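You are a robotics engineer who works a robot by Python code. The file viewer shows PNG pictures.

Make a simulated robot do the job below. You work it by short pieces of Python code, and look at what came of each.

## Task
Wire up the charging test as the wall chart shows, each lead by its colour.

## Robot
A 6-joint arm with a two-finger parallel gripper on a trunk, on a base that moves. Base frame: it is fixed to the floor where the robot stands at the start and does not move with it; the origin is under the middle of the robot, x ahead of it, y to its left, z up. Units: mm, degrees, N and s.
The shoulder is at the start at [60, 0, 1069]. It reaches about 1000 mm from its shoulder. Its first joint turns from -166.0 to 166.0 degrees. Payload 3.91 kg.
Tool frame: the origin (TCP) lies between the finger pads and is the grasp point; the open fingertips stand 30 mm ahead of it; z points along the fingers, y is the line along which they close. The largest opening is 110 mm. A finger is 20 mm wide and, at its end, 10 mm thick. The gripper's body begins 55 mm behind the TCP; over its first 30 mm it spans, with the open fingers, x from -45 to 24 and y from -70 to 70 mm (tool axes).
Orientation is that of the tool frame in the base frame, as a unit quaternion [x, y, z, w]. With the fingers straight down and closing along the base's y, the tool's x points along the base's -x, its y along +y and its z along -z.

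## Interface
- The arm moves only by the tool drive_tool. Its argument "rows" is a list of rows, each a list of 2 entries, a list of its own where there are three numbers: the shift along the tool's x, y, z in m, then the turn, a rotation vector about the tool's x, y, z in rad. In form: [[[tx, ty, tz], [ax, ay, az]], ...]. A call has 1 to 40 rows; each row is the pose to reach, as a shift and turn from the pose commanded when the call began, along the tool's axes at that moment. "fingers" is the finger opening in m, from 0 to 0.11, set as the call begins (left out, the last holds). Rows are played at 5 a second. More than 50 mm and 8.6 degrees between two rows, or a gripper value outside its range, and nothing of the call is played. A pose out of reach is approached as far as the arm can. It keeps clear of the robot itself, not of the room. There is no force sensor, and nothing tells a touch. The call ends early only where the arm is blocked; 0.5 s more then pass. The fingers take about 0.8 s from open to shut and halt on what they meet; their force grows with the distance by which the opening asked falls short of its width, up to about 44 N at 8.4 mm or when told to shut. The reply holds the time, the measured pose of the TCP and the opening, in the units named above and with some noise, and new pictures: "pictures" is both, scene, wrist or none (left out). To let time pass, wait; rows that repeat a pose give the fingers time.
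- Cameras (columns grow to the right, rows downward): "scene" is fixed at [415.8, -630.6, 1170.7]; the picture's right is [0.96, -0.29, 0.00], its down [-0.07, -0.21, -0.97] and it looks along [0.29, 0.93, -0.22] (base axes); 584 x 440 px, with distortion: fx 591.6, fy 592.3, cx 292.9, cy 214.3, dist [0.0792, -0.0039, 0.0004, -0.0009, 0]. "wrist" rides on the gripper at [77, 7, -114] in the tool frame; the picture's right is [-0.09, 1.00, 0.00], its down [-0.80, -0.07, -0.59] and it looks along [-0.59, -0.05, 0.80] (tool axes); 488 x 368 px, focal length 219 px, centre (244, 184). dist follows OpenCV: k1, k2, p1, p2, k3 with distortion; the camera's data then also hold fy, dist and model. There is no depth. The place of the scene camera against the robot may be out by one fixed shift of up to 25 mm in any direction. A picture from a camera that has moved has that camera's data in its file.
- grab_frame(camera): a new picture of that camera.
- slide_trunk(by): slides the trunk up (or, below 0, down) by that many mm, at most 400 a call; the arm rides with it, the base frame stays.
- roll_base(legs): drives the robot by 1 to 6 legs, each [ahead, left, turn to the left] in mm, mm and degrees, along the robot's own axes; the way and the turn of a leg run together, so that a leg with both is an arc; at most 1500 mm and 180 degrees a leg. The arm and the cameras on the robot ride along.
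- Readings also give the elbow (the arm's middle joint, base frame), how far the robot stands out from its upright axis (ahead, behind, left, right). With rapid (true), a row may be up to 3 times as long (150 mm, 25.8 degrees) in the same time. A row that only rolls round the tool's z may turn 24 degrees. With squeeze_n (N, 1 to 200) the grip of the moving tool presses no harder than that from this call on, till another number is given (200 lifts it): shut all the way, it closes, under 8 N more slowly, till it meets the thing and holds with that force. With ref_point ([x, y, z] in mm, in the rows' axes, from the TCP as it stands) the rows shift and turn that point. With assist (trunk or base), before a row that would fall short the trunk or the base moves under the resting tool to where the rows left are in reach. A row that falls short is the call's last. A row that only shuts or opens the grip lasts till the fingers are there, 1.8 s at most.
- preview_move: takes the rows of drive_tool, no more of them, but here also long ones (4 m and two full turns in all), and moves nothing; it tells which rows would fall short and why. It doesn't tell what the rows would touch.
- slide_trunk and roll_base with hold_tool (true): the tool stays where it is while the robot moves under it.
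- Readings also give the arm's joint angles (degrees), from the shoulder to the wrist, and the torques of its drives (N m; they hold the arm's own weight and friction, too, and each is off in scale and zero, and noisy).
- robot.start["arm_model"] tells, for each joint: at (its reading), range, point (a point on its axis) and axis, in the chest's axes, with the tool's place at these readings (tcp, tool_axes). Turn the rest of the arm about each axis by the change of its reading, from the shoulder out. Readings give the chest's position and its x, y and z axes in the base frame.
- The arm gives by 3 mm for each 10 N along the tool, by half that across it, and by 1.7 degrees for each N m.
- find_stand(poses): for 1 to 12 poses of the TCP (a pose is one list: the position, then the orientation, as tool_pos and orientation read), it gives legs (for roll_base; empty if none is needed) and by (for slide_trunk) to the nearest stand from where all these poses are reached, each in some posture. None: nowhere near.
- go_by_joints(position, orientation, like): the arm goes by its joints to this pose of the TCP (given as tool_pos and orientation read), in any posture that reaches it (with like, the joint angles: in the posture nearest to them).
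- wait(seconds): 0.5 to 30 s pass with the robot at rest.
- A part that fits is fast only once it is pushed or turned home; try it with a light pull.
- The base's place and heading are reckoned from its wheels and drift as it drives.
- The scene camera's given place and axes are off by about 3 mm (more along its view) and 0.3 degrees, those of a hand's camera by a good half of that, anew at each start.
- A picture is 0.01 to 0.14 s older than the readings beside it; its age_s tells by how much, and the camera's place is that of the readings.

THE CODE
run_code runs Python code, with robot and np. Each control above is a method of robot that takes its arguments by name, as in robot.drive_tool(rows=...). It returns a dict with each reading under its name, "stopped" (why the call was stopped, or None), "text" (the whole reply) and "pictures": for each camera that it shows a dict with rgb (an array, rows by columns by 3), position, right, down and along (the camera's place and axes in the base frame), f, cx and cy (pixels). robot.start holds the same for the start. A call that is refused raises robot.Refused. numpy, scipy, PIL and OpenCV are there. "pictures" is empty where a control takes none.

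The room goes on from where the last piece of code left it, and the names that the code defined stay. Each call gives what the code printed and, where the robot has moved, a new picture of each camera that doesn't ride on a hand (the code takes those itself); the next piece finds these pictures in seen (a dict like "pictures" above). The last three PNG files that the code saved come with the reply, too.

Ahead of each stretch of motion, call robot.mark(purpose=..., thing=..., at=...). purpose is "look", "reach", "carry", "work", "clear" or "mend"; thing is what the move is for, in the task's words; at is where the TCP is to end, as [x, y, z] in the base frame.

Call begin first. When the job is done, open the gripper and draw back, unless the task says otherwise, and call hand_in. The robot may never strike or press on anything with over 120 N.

Request:
begin()

```text
The code runs in /workdir/runs/start0.
time_s: 0.0
tool_pos: [465.1, -193.0, 1148.5]
orientation: [0.0, 1.0, -0.001, 0.0]
width: 110.2
joint angles: [17.3, 20.7, 0.0, 83.1, 0.0, 76.2, -17.3]
joint torques: [0.83, -12.85, 0.97, -10.83, -1.07, 0.01, 0.05]
elbow: [162.0, -31.8, 1488.1]
trunk travel left (down, up): [-484.0, 56.0]
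robot x, y, heading: [1.3, -0.3, 0.1]
stands out: [530.0, 280.0, 280.0, 280.0]
chest position: [1.8, -1.2, 1069.2]
chest axes: [[1.0, 0.0, -0.0007], [0.0, 1.0, 0.0005], [0.0007, -0.0005, 1.0]]
at 0 s; pictures: scene
```

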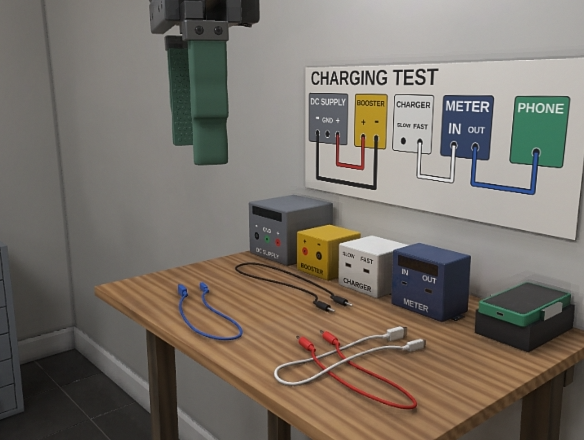

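```python
import numpy as np, cv2
from PIL import Image
print({k:v for k,v in robot.start.items() if k!='pictures'})
s=robot.grab_frame(camera='scene'); w=robot.grab_frame(camera='wrist')
print(s['text']); print(w['text'])
for r in (s,w):
    for k,p in r['pictures'].items():
        print(k,{a:b for a,b in p.items() if a!='rgb'})
S0=s['pictures']['scene']; W0=w['pictures']['wrist']
Image.fromarray(S0['rgb']).resize((1752,1320),Image.LANCZOS).save('s0.png')
Image.fromarray(W0['rgb']).resize((1464,1104),Image.LANCZOS).save('w0.png')
```

```text
{'stopped': None, 'text': 'time_s: 0.0\ntool_pos: [465.1, -193.0, 1148.5]\norientation: [0.0, 1.0, -0.001, 0.0]\nwidth: 110.2\njoint angles: [17.3, 20.7, 0.0, 83.1, 0.0, 76.2, -17.3]\njoint torques: [0.83, -12.85, 0.97, -10.83, -1.07, 0.01, 0.05]\nelbow: [162.0, -31.8, 1488.1]\ntrunk travel left (down, up): [-484.0, 56.0]\nrobot x, y, heading: [1.3, -0.3, 0.1]\nstands out: [530.0, 280.0, 280.0, 280.0]\nchest position: [1.8, -1.2, 1069.2]\nchest axes: [[1.0, 0.0, -0.0007], [0.0, 1.0, 0.0005], [0.0007, -0.0005, 1.0]]', 'time_s': 0.0, 'tool_pos': [465.1, -193.0, 1148.5], 'orientation': [0.0, 1.0, -0.001, 0.0], 'width': 110.2, 'joint angles': [17.3, 20.7, 0.0, 83.1, 0.0, 76.2, -17.3], 'joint torques': [0.83, -12.85, 0.97, -10.83, -1.07, 0.01, 0.05], 'elbow': [162.0, -31.8, 1488.1], 'trunk travel left (down, up)': [-484.0, 56.0], 'robot x, y, heading': [1.3, -0.3, 0.1], 'stands out': [530.0, 280.0, 280.0, 280.0], 'chest position': [1.8, -1.2, 1069.2], 'chest axes': [[1.0, 0.0, -0.0007], [0.0, 1.0, 0.0005], [0.0007, -0.0005, 1.0]], 'arm_model': {'at': [17.29, 20.75, 0.0, 83.07, 0.0, 76.18, -17.29], 'range': [[-164.0, 164.0], [-84.0, 118.0], [0.0, 0.0], [2.0, 152.0], [-164.0, 164.0], [-115.0, 115.0], [-172.0, 172.0]], 'point': [[59.4, 0.4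, -179.8], [59.2, 0.5, 0.2], [102.8, -13.0, 120.8], [159.7, -30.7, 420.1], [255.2, -60.4, 344.1], [462.9, -193.2, 285.8], [462.9, -193.3, 215.8]], 'axis': [[0.0007, -0.0005, -1.0], [0.2972, 0.9548, -0.0002], [0.0, 0.0, 0.0], [0.2972, 0.9548, -0.0002], [0.9274, -0.2887, -0.2381], [0.2972, 0.9548, -0.0003], [0.0007, -0.0005, -1.0]], 'slides': [False, False, False, False, False, False, False], 'tcp': [463.0, -193.3, 80.8], 'tool_axes': [[-1.0, 0.0, -0.0007], [0.0, 1.0, -0.0005], [0.0007, -0.0005, -1.0]]}}
taken
taken
scene {'position': array([ 415.8, -630.6, 1170.7]), 'right': array([ 0.9562, -0.2927,  0.    ]), 'down': array([-0.0656, -0.2145, -0.9745]), 'along': array([ 0.2852,  0.9318, -0.2243]), 'f': 591.6, 'cx': 292.9, 'cy': 214.3, 'fy': 592.3, 'dist': array([ 0.0792, -0.0039,  0.0004, -0.0009,  0.    ]), 'model': 'radial', 'age_s': 0.022}
wrist {'position': array([ 388.3, -187.6, 1264.4]), 'right': array([8.780e-02, 9.961e-01, 5.000e-04]), 'down': array([ 0.8009, -0.0708,  0.5944]), 'along': array([ 0.5923, -0.0517, -0.8041]), 'f': 219.0, 'cx': 244.0, 'cy': 184.0, 'age_s': 0.017}
at 0 s; pictures: s0.png, w0.png
```

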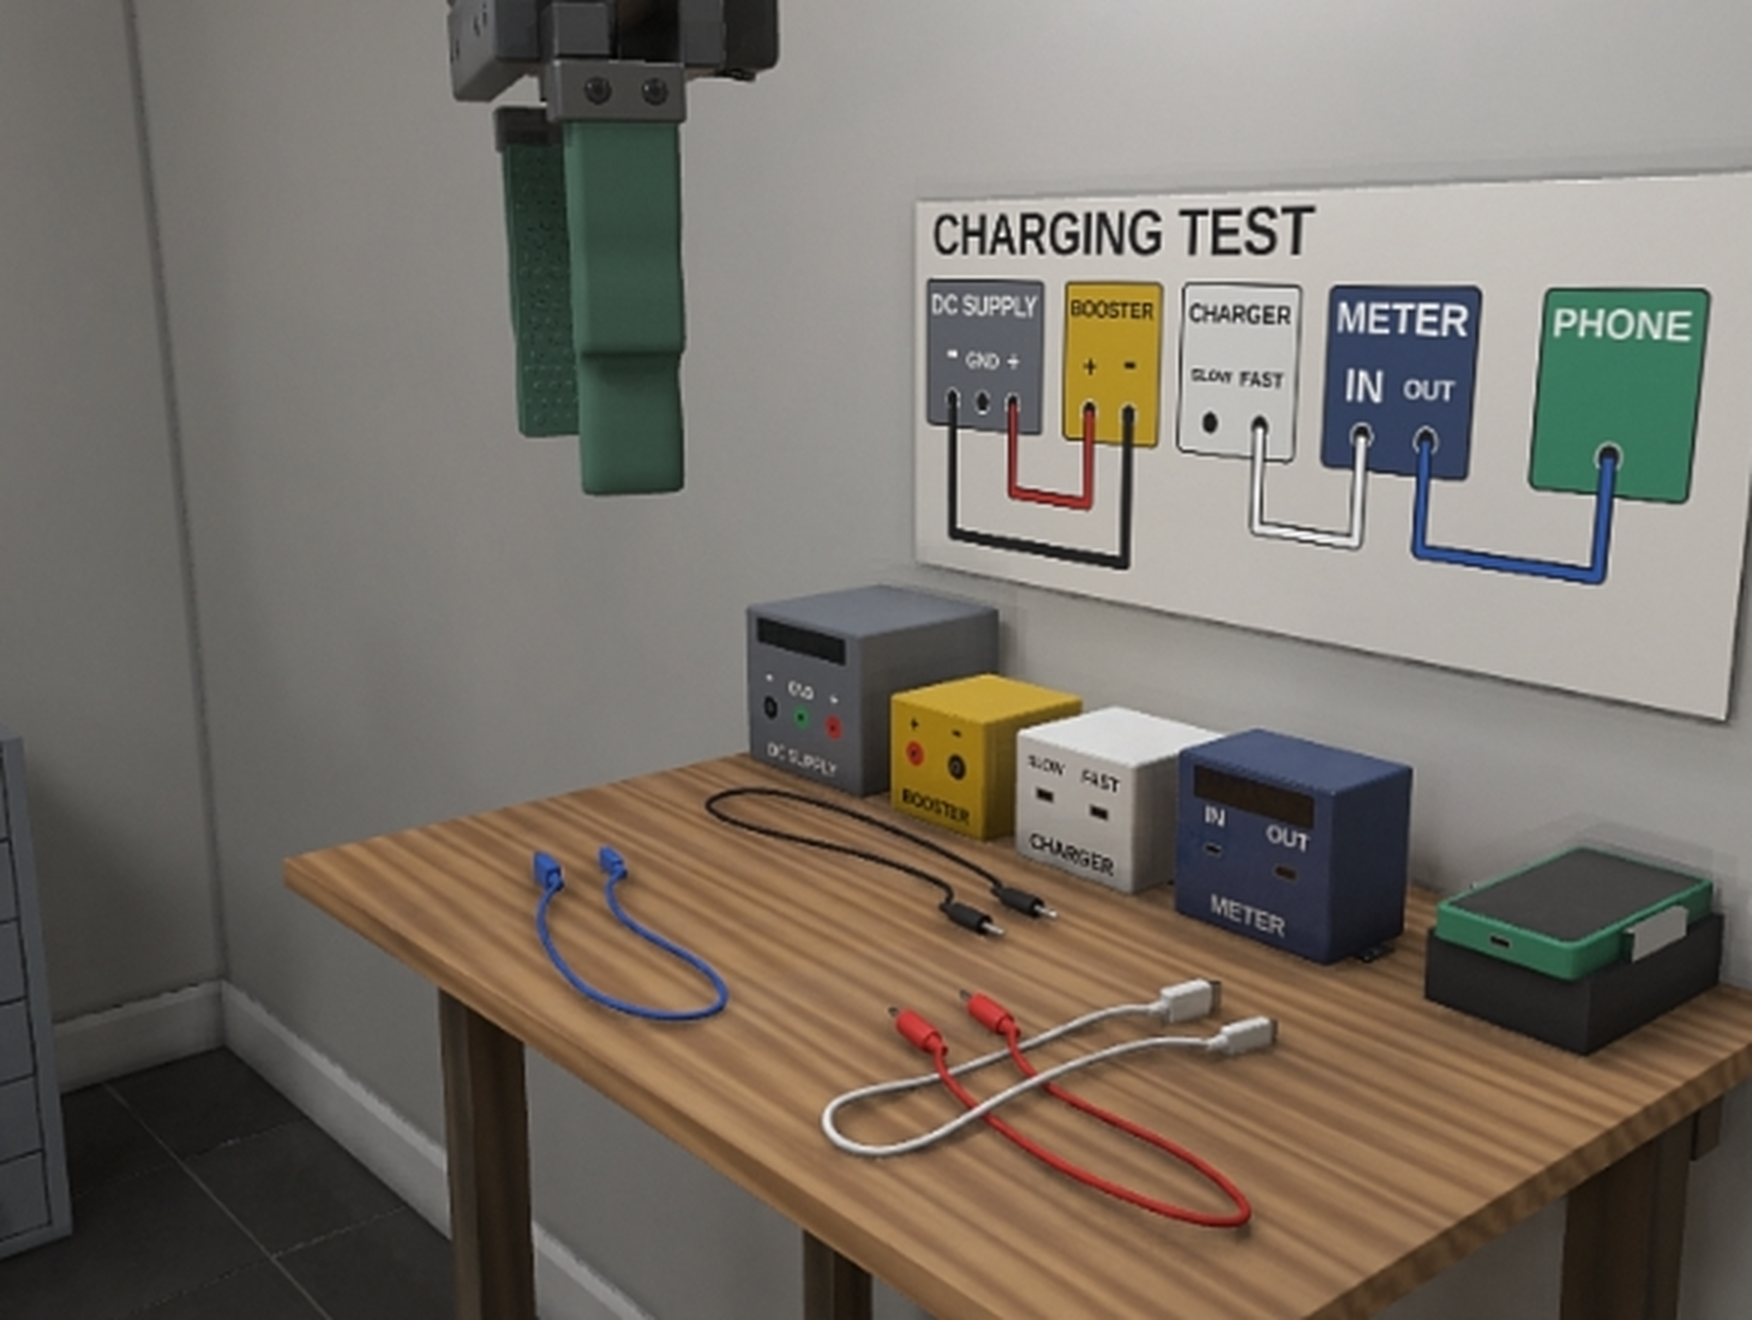

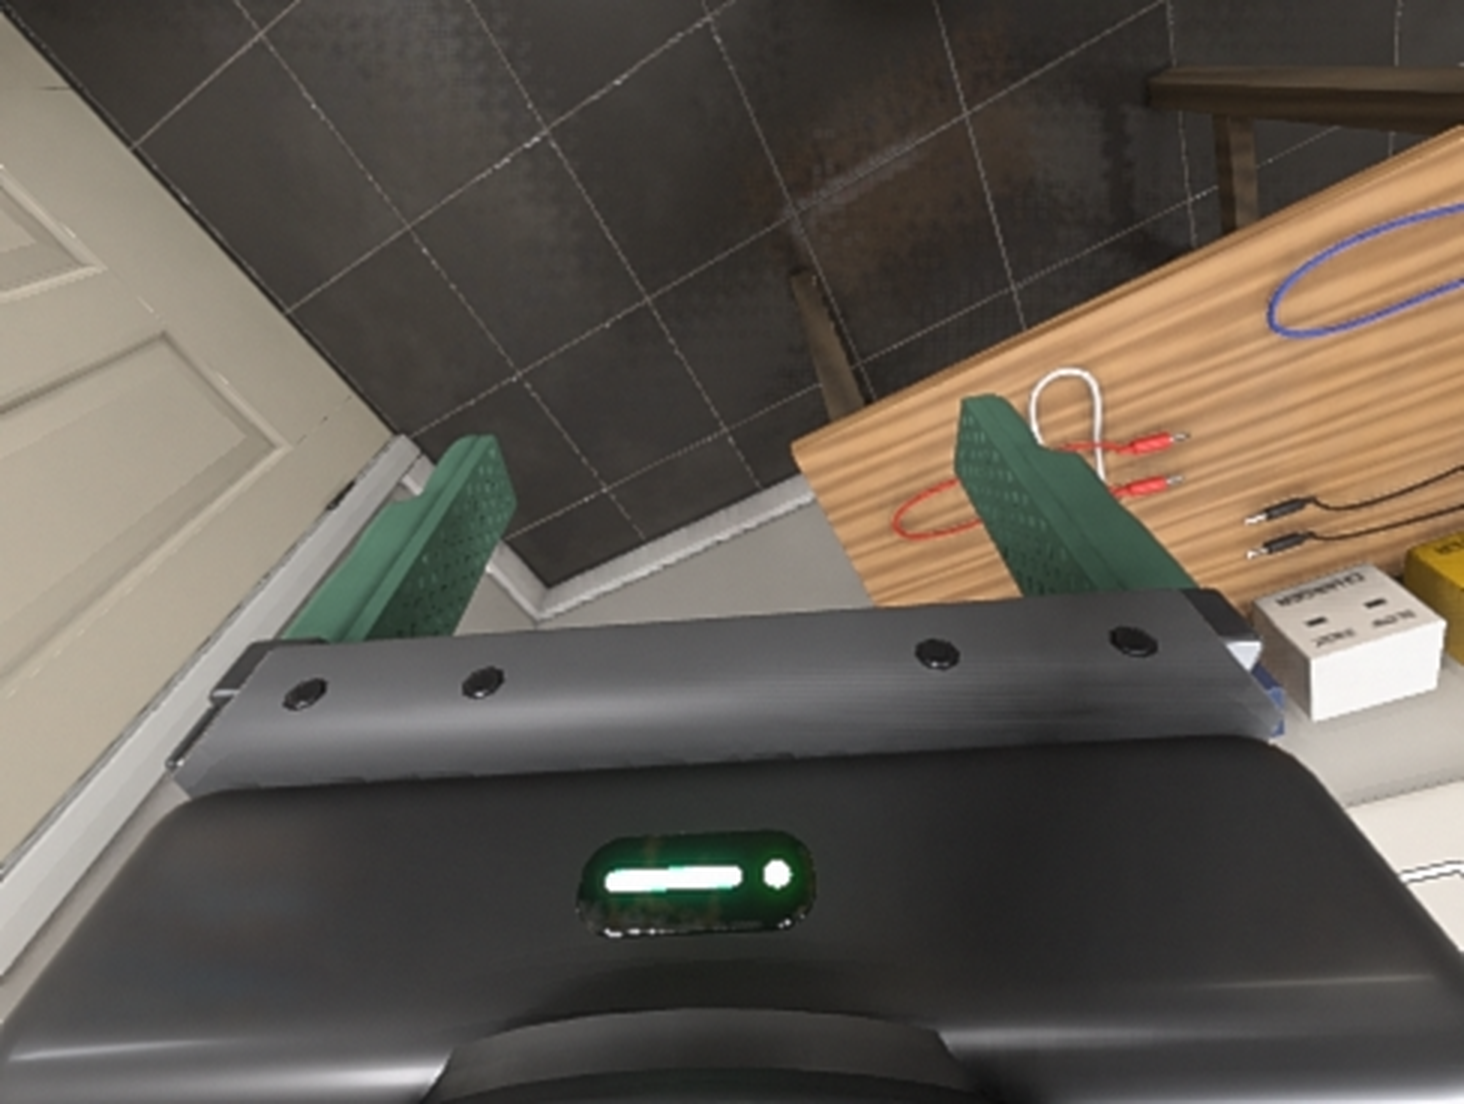

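```python
from scipy.spatial.transform import Rotation as Rot
from PIL import ImageDraw
def grab(cam,n=6):
    ps=[robot.grab_frame(camera=cam)['pictures'][cam] for i in range(n)]
    p=dict(ps[-1]); p['rgb']=np.mean([q['rgb'].astype(float) for q in ps],0)
    for k in('position','right','down','along'): p[k]=np.mean([q[k] for q in ps],0)
    return p
def Kof(p):
    K=np.array([[p['f'],0,p['cx']],[0,p.get('fy',p['f']),p['cy']],[0,0,1.]])
    return K,np.array(p.get('dist',np.zeros(5)),float)
def Rof(p):
    M=np.array([p['right'],p['down'],p['along']],float); U,_,V=np.linalg.svd(M); return U@V
def ray(p,uv):
    K,d=Kof(p); n=cv2.undistortPoints(np.array([[uv]],float),K,d)[0,0]
    v=Rof(p).T@np.array([n[0],n[1],1.]); return np.array(p['position'],float),v/np.linalg.norm(v)
def proj(p,X):
    K,d=Kof(p); X=np.atleast_2d(np.array(X,float)); c=(X-p['position'])@Rof(p).T
    return cv2.projectPoints(c,np.zeros(3),np.zeros(3),K,d)[0][:,0].squeeze()
def onz(p,uv,z):
    o,v=ray(p,uv); return o+v*(z-o[2])/v[2]
def tri(*obs):
    A=np.zeros((3,3));b=np.zeros(3);rs=[ray(p,uv) for p,uv in obs]
    for o,v in rs:
        M=np.eye(3)-np.outer(v,v);A+=M;b+=M@o
    X=np.linalg.solve(A,b)
    return X,[round(float(np.linalg.norm(np.cross(X-o,v))),1) for o,v in rs]
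def crop(p,box,s,name,grid=10,marks=None,gam=1.0):
    x0,y0,x1,y1=box
    a=np.clip(255*(np.clip(p['rgb'],0,255)/255.)**gam,0,255).astype(np.uint8)
    im=Image.fromarray(a[y0:y1,x0:x1]).resize(((x1-x0)*s,(y1-y0)*s),Image.BICUBIC)
    d=ImageDraw.Draw(im)
    if grid:
        for x in range((x0//grid+1)*grid,x1,grid):
            X=(x-x0+.5)*s; d.line([X,0,X,8],fill=(255,255,0)); d.text((X+2,8),str(x),fill=(255,255,0))
        for y in range((y0//grid+1)*grid,y1,grid):
            Y=(y-y0+.5)*s; d.line([0,Y,8,Y],fill=(255,255,0)); d.text((10,Y-5),str(y),fill=(255,255,0))
    if marks is not None:
        for u,v in np.atleast_2d(marks):
            X=(u-x0+.5)*s;Y=(v-y0+.5)*s; d.line([X-5,Y,X+5,Y],fill=(0,255,255)); d.line([X,Y-5,X,Y+5],fill=(0,255,255))
    im.save(name); return im
np.set_printoptions(precision=2,suppress=True)
S0=grab('scene',12); W0=grab('wrist',12)
crop(S0,(230,185,410,320),8,'a.png'); crop(S0,(380,225,584,360),7,'b.png'); crop(W0,(330,100,488,250),8,'c.png')
```

```text
at 0 s; pictures: a.png, b.png, c.png
```

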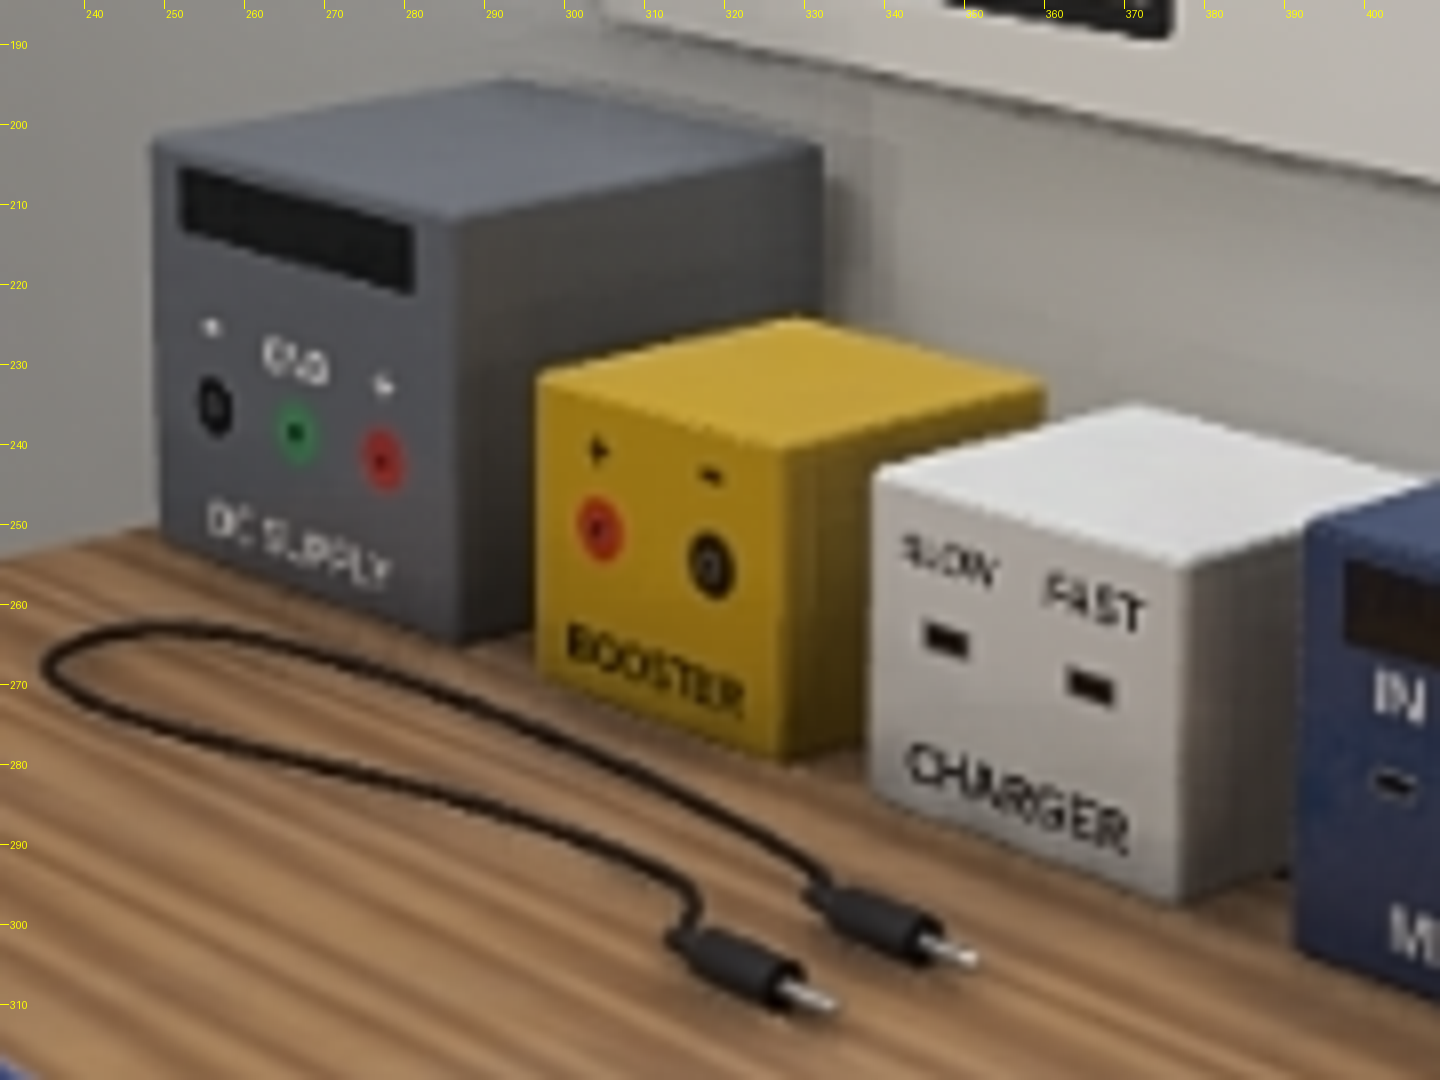

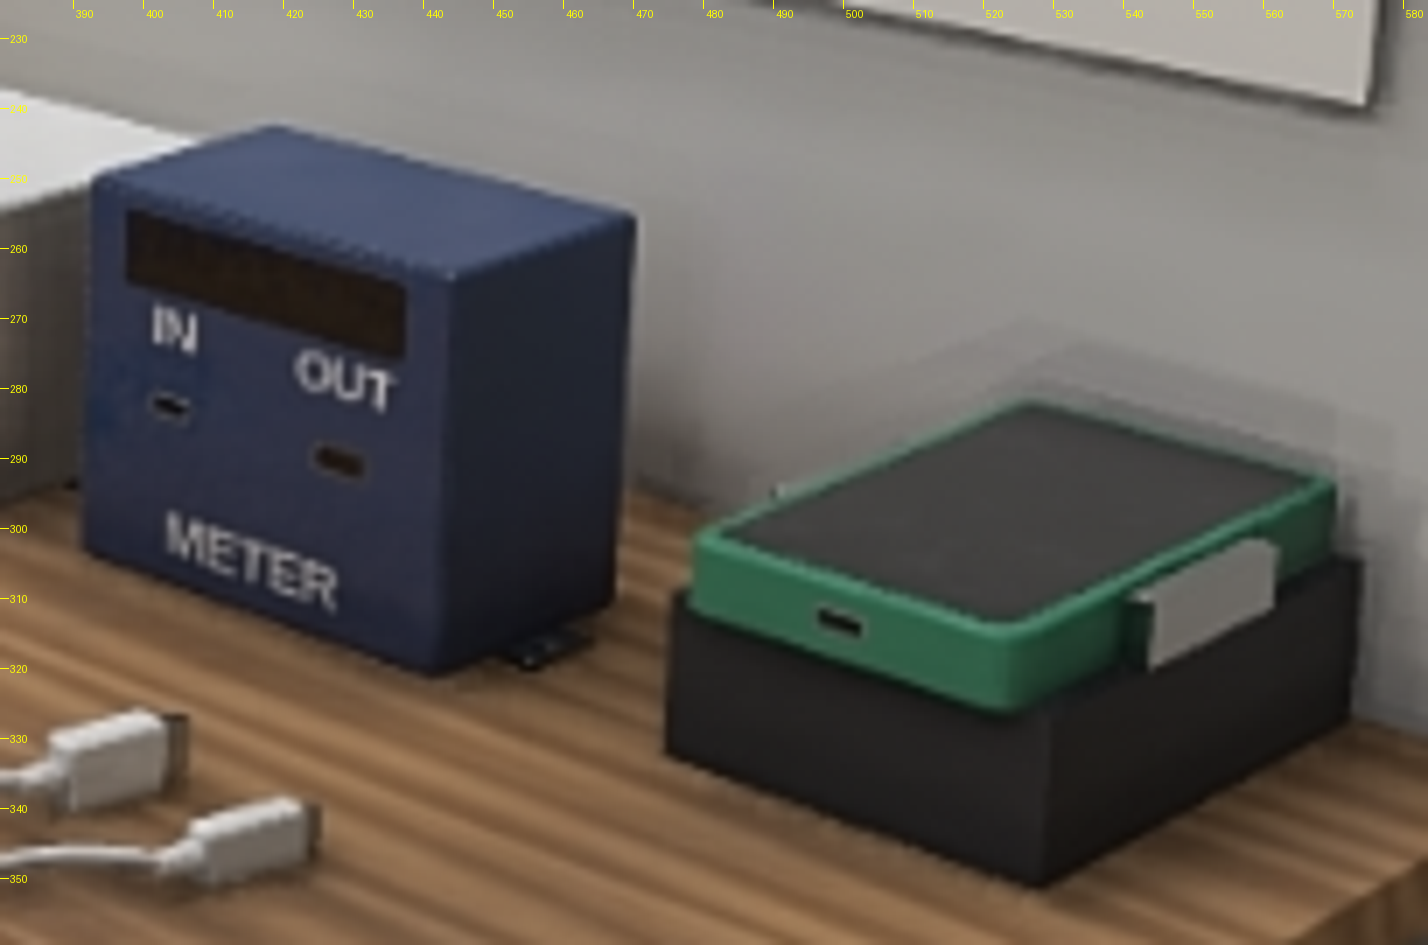

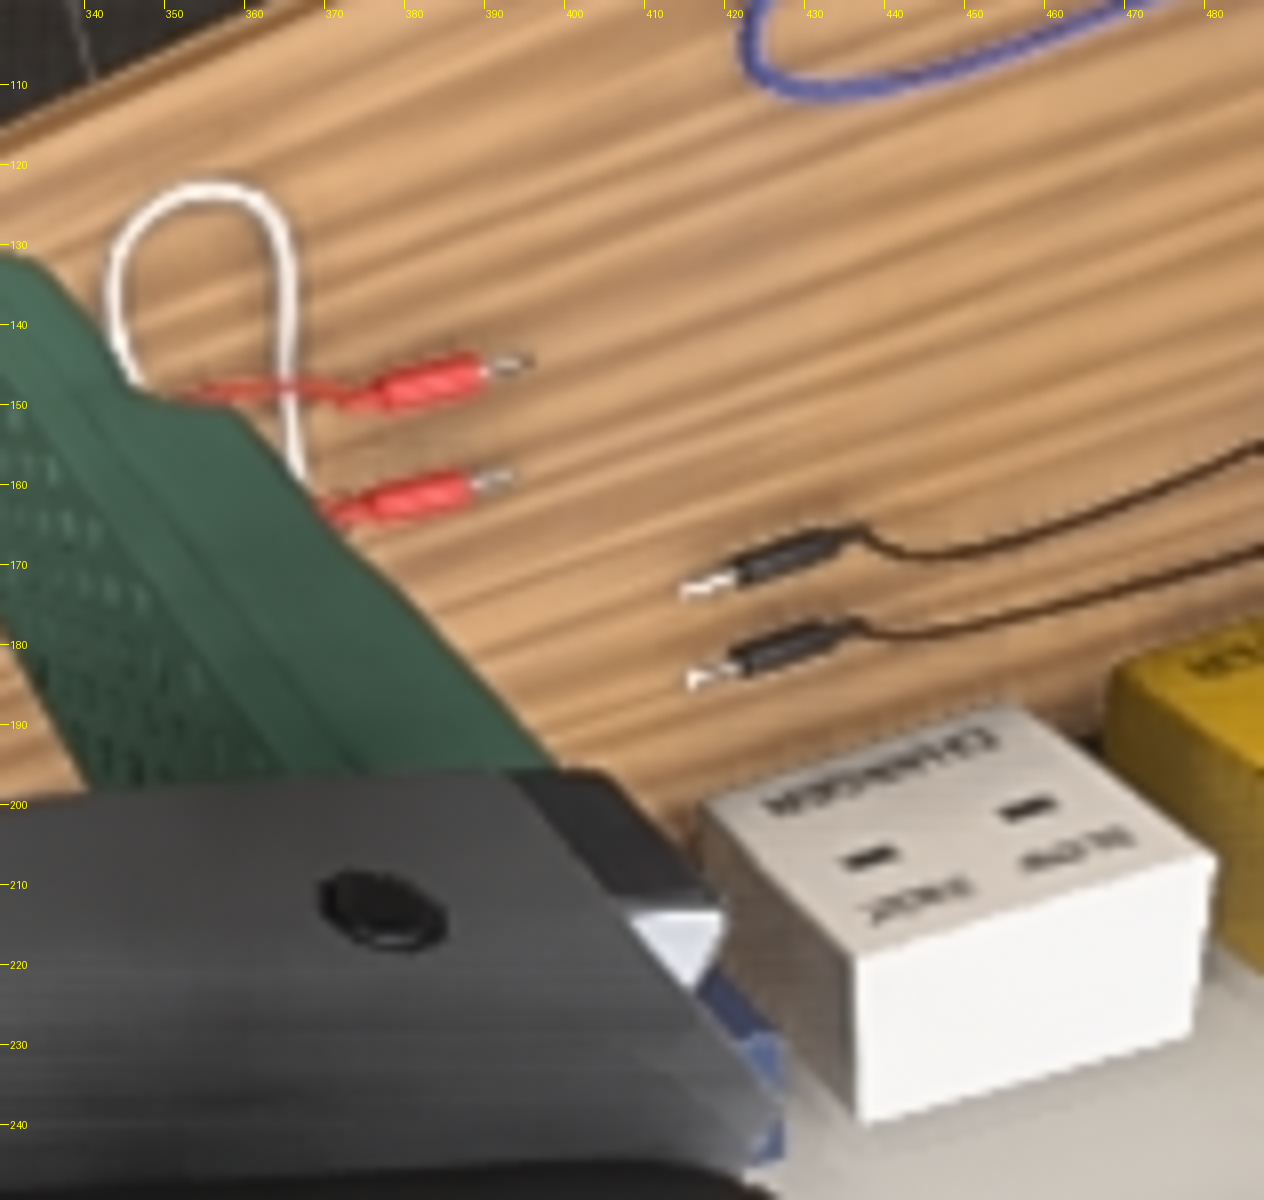

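```python
crop(S0,(265,315,435,415),8,'a.png'); crop(S0,(165,272,255,345),14,'b.png')
pairs={'blk1 tip':((334,310),(414.5,173.3)),'blk2 tip':((351.3,304.2),(415.5,184.5)),'FAST':((365.7,270.4),(438.2,206.6)),'SLOW':((347.7,264.4),(457.8,200.5)),
'ch TR':((377.3,255.5),(436.4,218.8)),'ch TL':((338.5,243.5),(481.3,206.5)),'ch BR':((377,297.5),(417,200)),'ch BL':((338,283.5),(456,187)),'red1 tip':((297,336.5),(395.5,144.5)),'red2 tip':((321,330.5),(393.5,159))}
for k,(a,b) in pairs.items(): print(k,tri((S0,a),(W0,b)))
```

```text
blk1 tip (array([743.07, 222.31, 797.26]), [5.0, 5.0])
blk2 tip (array([780.8 , 238.93, 796.71]), [4.8, 4.8])
FAST (array([830.28, 292.37, 834.53]), [4.3, 4.3])
SLOW (array([812.68, 333.9 , 834.51]), [4.4, 4.4])
ch TR (array([841.24, 270.22, 867.27]), [4.6, 4.6])
ch TL (array([804.69, 360.07, 868.12]), [3.9, 3.9])
ch BR (array([842.79, 269.32, 790.79]), [4.3, 4.3])
ch BL (array([803.71, 357.74, 790.69]), [4.3, 4.3])
red1 tip (array([656.15, 148.8 , 794.89]), [5.1, 5.1])
red2 tip (array([696.33, 156.26, 795.56]), [5.4, 5.4])
at 0 s; pictures: a.png, b.png
```

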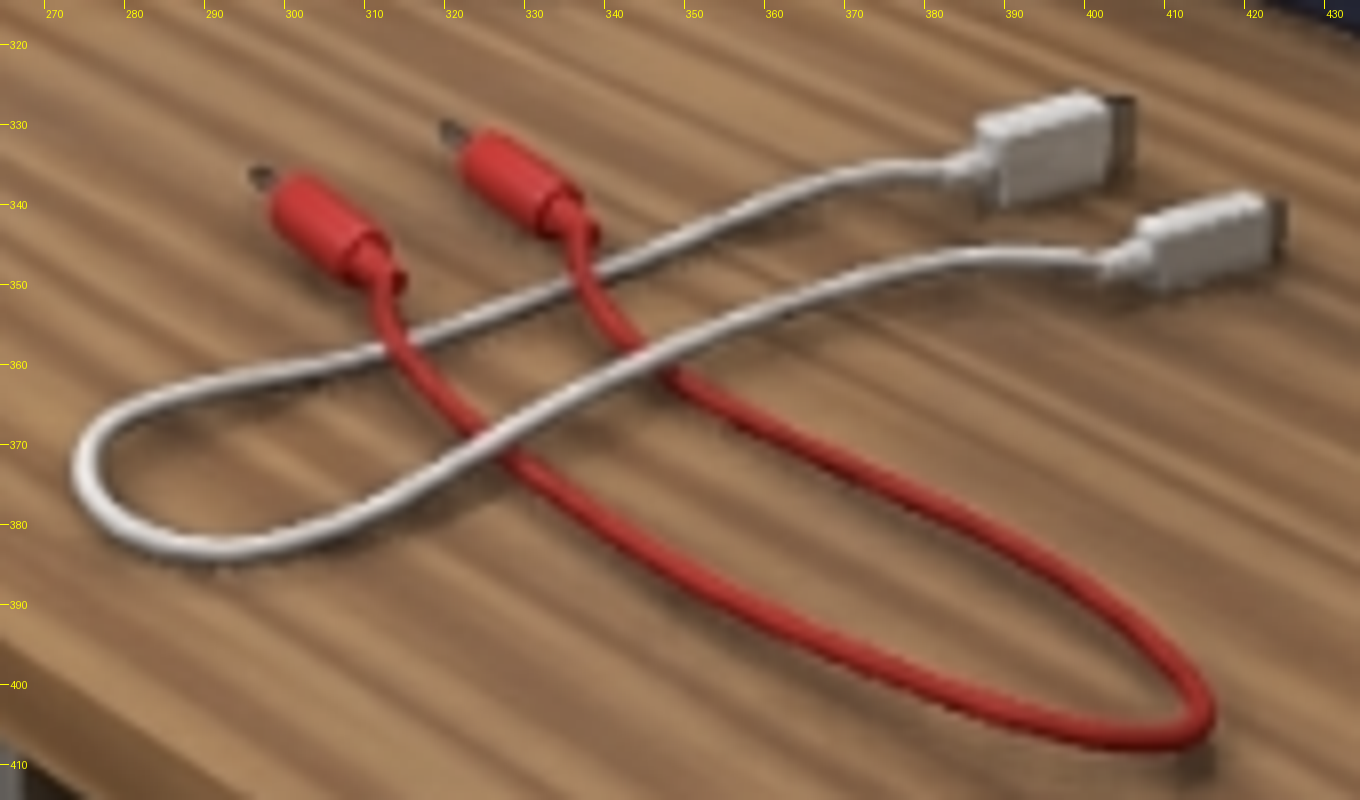

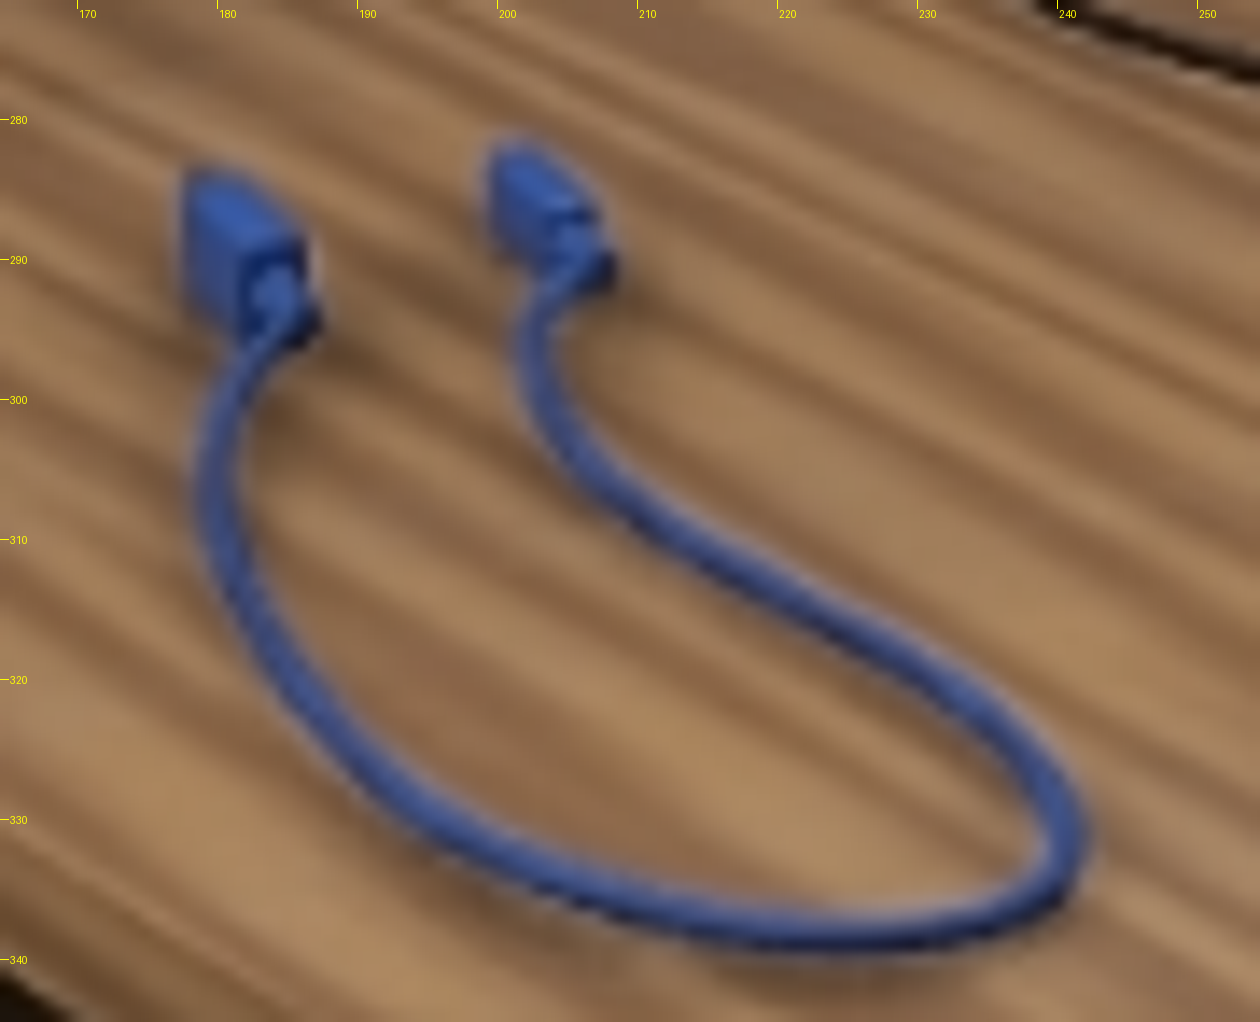

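```python
ZT=790.
for k,uv in {'table FL':(95,286.5),'table front':(330,432),'table right1':(440,434),'table right2':(583,347),'table left':(245,251),
 'dc BL':(249.5,252.5),'dc BR':(286,265),'bo BL':(296.5,269),'bo BR':(327,279.8),'ch BL':(338,283.5),'ch BR':(377,297.5),'me BL':(391.3,303),'me BR':(441.5,321.3),'me back':(467,310.5),'ph BL':(474.5,332),'ph BR':(528,351.3),'ph back':(572.5,326)}.items():
    print(k,onz(S0,uv,ZT))
print('FR corner wrist',onz(W0,(264,148),ZT))
def topview(p,name,z,o,ang,ur,vr,s=2.,grid=50):
    # picture up = direction ang, picture right = to the right of it
    n=np.array([np.cos(np.radians(ang)),np.sin(np.radians(ang)),0]); l=np.array([-n[1],n[0],0])
    a=np.arange(ur[1],ur[0],-1/s); b=np.arange(vr[1],vr[0],-1/s)
    A,B=np.meshgrid(a,b,indexing='ij'); P=np.array([o[0],o[1],z])+A[...,None]*n+B[...,None]*l
    uv=proj(p,P.reshape(-1,3)).reshape(A.shape+(2,)).astype(np.float32)
    im=Image.fromarray(np.clip(cv2.remap(p['rgb'].astype(np.float32),uv[...,0],uv[...,1],cv2.INTER_CUBIC),0,255).astype(np.uint8)); d=ImageDraw.Draw(im)
    for g in range(int(np.ceil(ur[0]/grid))*grid,int(ur[1]),grid):
        Y=(ur[1]-g)*s; d.line([0,Y,12,Y],fill=(255,255,0)); d.text((14,Y-5),str(g),fill=(255,255,0))
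    for g in range(int(np.ceil(vr[0]/grid))*grid,int(vr[1]),grid):
        X=(vr[1]-g)*s; d.line([X,0,X,12],fill=(255,255,0)); d.text((X+2,12),str(g),fill=(255,255,0))
    im.save(name); return im
topview(S0,'a.png',ZT+4,(0,0),22.5,(480,1050),(-450,400),1.7)
print(robot.find_stand(poses=[[[730,560,860],[0,1,0,0]]])['text'])
```

```text
table FL [372.21 486.26 790.  ]
table front [626.88 -80.74 790.  ]
table right1 [ 740.94 -117.8   790.  ]
table right2 [1050.52   16.2   790.  ]
table left [688.43 629.66 790.  ]
dc BL [695.49 615.15 790.  ]
dc BR [748.   503.95 790.  ]
bo BL [761.07 472.18 790.  ]
bo BR [797.76 391.62 790.  ]
ch BL [810.45 365.72 790.  ]
ch BR [850.13 277.23 790.  ]
me BL [862.67 246.11 790.  ]
me BR [904.25 151.99 790.  ]
me back [968.86 180.13 790.  ]
ph BL [931.08 102.11 790.  ]
ph BR [965.83  25.06 790.  ]
ph back [1090.34   81.07  790.  ]
FR corner wrist [ 634.81 -160.84  790.  ]
Traceback (most recent call last):
  File "code4", line 20, in <module>
    print(robot.find_stand(poses=[[[730,560,860],[0,1,0,0]]])['text'])
          ~~~~~~~~~~~~~~~~^^^^^^^^^^^^^^^^^^^^^^^^^^^^^^^^^^^
Refused: a pose must be a list of 7 entries
at 0 s; pictures: a.png
```

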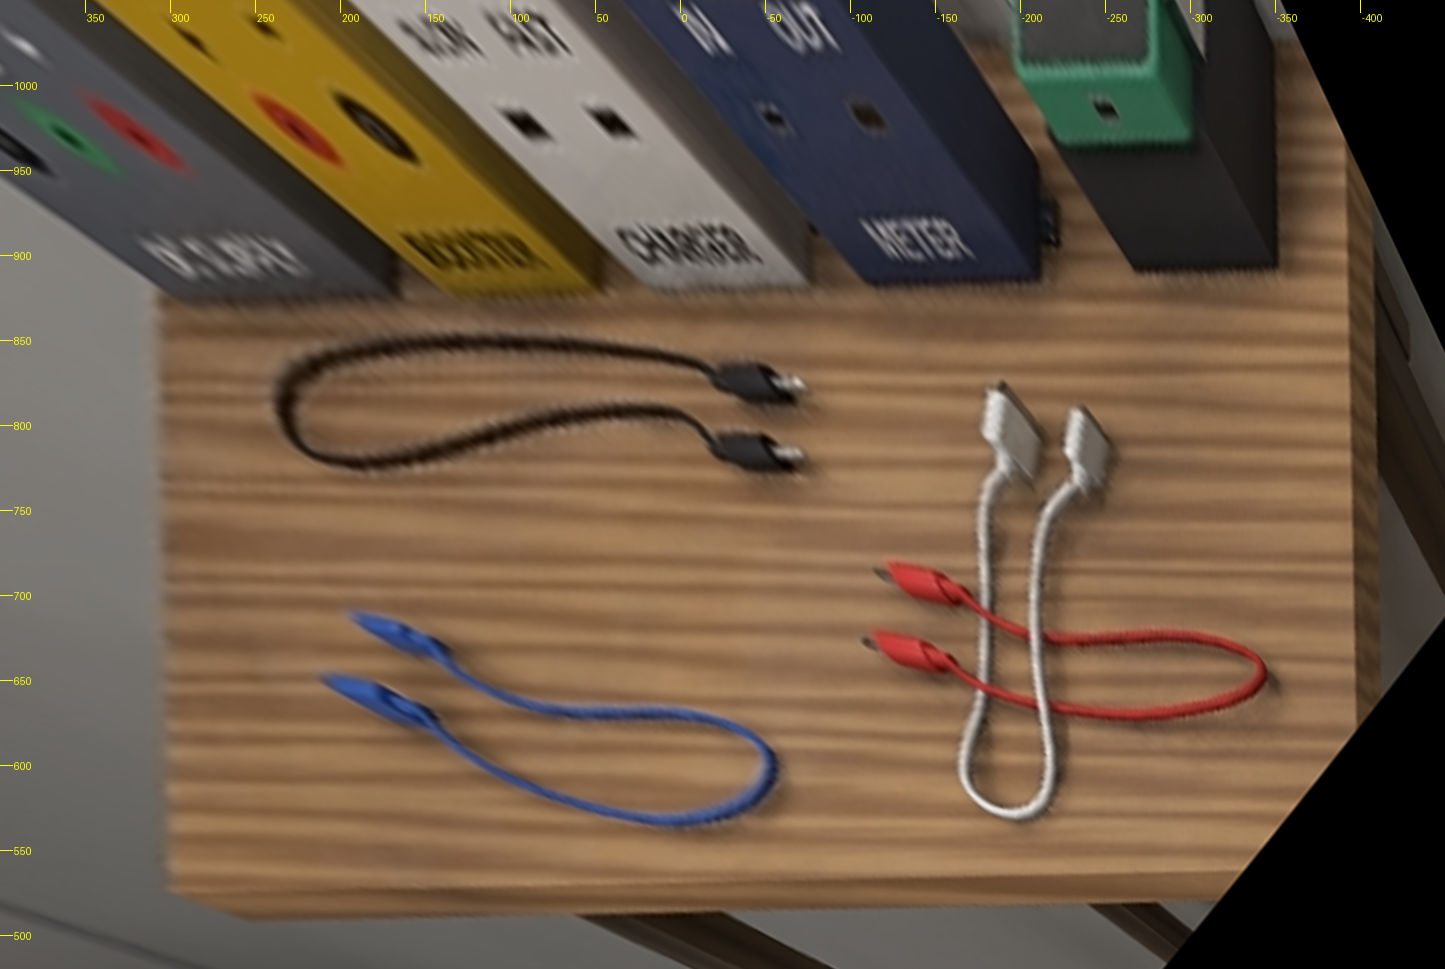

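```python
rs=[robot.grab_frame(camera='wrist') for i in range(8)]
print(rs[0].keys())
for r in rs: p=r['pictures']['wrist']; print(p['position'],np.round(p['along']*1000,1),np.round(p['right']*1000,1),p['age_s'])
print(np.std([r['pictures']['wrist']['rgb'].astype(float) for r in rs],0).mean())
ang=23.7; n=np.array([np.cos(np.radians(ang)),np.sin(np.radians(ang)),0]); l=np.array([-n[1],n[0],0])
def onplane(p,uv,nrm,d):
    o,v=ray(p,uv); return o+v*(d-o@nrm)/(v@nrm)
for k,uv in {'dc BR':(286,265),'ch BR':(377,297.5),'me BR':(441.5,321.3),'ph BR':(528,351.3)}.items(): print(k,onz(S0,uv,ZT)@n)
for k,uv in {'dc-':(256.3,235.3),'gnd':(266.4,238.5),'dc+':(277.1,242),'b+':(304.3,250.6),'b-':(318.2,255.2),'slow':(347.7,264.4),'fast':(365.7,270.4),'in':(403.6,282.7),'out':(428,290.3),'ph':(499.5,313.5),'dcTR':(286.3,212),'dcTL':(248.5,202),'boTR':(327,240.7),'chTR':(377.3,255.5),'meTR':(444,264),'meTL':(392.5,250)}.items():
    X=onplane(S0,uv,n,889.5); print(k,round(X@l,1),round(X[2]-ZT,1))
print([x for x in dir(robot) if not x.startswith('_')])
```

```text
dict_keys(['stopped', 'text', 'taken', 'pictures'])
[ 388.3 -187.6 1264.4] [ 592.3  -51.7 -804.1] [ 87.8 996.1   0.5] 0.017
[ 388.3 -187.6 1264.4] [ 592.3  -51.7 -804.1] [ 87.8 996.1   0.5] 0.017
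[ 388.3 -187.6 1264.4] [ 592.3  -51.7 -804.1] [ 87.8 996.1   0.5] 0.017
[ 388.3 -187.6 1264.4] [ 592.3  -51.7 -804.1] [ 87.8 996.1   0.5] 0.017
[ 388.3 -187.6 1264.4] [ 592.3  -51.7 -804.1] [ 87.8 996.1   0.5] 0.017
[ 388.3 -187.6 1264.4] [ 592.3  -51.7 -804.1] [ 87.8 996.1   0.5] 0.017
[ 388.3 -187.6 1264.4] [ 592.3  -51.7 -804.1] [ 87.8 996.1   0.5] 0.017
[ 388.3 -187.6 1264.4] [ 592.3  -51.7 -804.1] [ 87.8 996.1   0.5] 0.017
3.7327922614741995
dc BR 887.479821147319
ch BR 889.866393340948
me BR 889.0845296881197
ph BR 894.4482700655152
dc- 264.8 42.7
gnd 228.8 42.8
dc+ 192.3 42.7
b+ 105.9 43.2
b- 65.1 43.0
slow -14.9 43.7
fast -59.7 43.4
in -145.6 43.4
out -195.4 44.0
ph -321.2 44.1
dcTR 161.8 113.0
dcTL 291.6 113.4
boTR 41.0 77.4
chTR -85.8 77.3
meTR -222.8 95.3
meTL -119.2 94.8
['Refused', 'start']
at 0 s; pictures: none, as the robot has not moved
```

```python
robot.mark(purpose='reach',thing='the test bench with the leads',at=[643,39,1149])
r=robot.roll_base(legs=[[143,0,23.7]]); print(r['text'])
W1=grab('wrist',10); S1=grab('scene',10)
print(W1['position'],S1['position'])
crop(W1,(0,0,488,260),3,'a.png',grid=20)
```

```text
time_s: 2.2
tool_pos: [642.5, 44.0, 1148.8]
orientation: [-0.21, 0.978, 0.002, -0.001]
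width: 110.2
joint angles: [17.3, 20.8, 0.0, 83.0, 0.0, 76.2, -17.3]
joint torques: [0.56, -12.59, 0.94, -10.59, -1.05, -0.06, 0.05]
elbow: [297.2, 66.2, 1489.7]
trunk travel left (down, up): [-484.0, 56.0]
robot x, y, heading: [137.1, 29.8, 24.2]
stands out: [530.0, 280.0, 280.0, 280.0]
chest position: [139.3, 30.1, 1070.0]
chest axes: [[0.9119, 0.4105, -0.0007], [-0.4105, 0.9119, 0.0005], [0.0008, -0.0001, 1.0]]
[ 570.7   17.2 1263.5] [ 415.8 -630.6 1170.7]
at 2 s; pictures: scene, a.png
```

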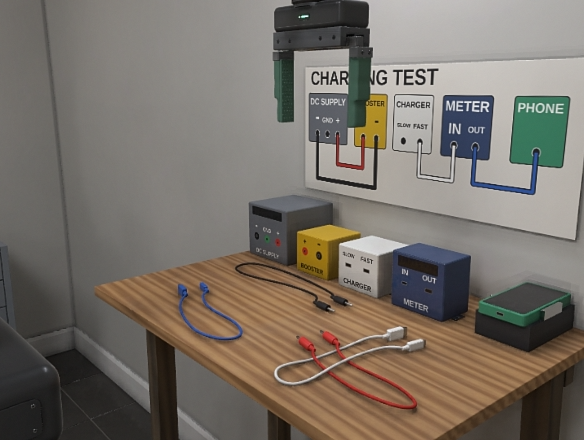

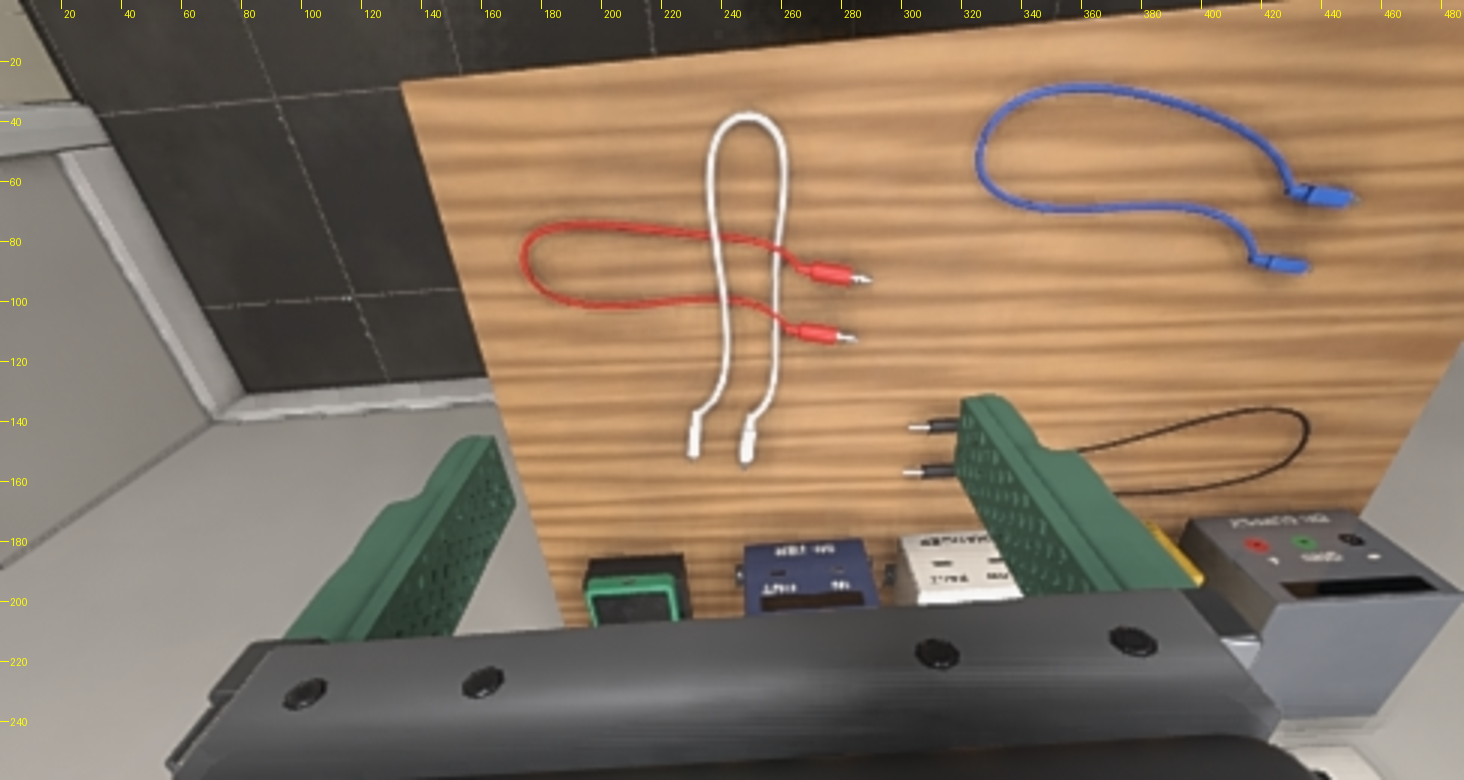

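```python
crop(W1,(185,125,345,210),9,'a.png'); crop(W1,(380,40,488,210),7,'b.png')
rs=[robot.grab_frame(camera='wrist') for i in range(3)]
for r_ in rs: p=r_['pictures']['wrist']; print(p['position'],np.round(p['along']*1000,1),np.round(p['right']*1000,1),p['age_s'])
```

```text
[ 570.7   17.2 1263.5] [ 561.2  195.4 -804.3] [-328.4  944.5    0.3] 0.027
[ 570.7   17.2 1263.5] [ 561.2  195.4 -804.3] [-328.4  944.5    0.3] 0.027
[ 570.7   17.2 1263.5] [ 561.2  195.4 -804.3] [-328.4  944.5    0.3] 0.027
at 2 s; pictures: a.png, b.png
```

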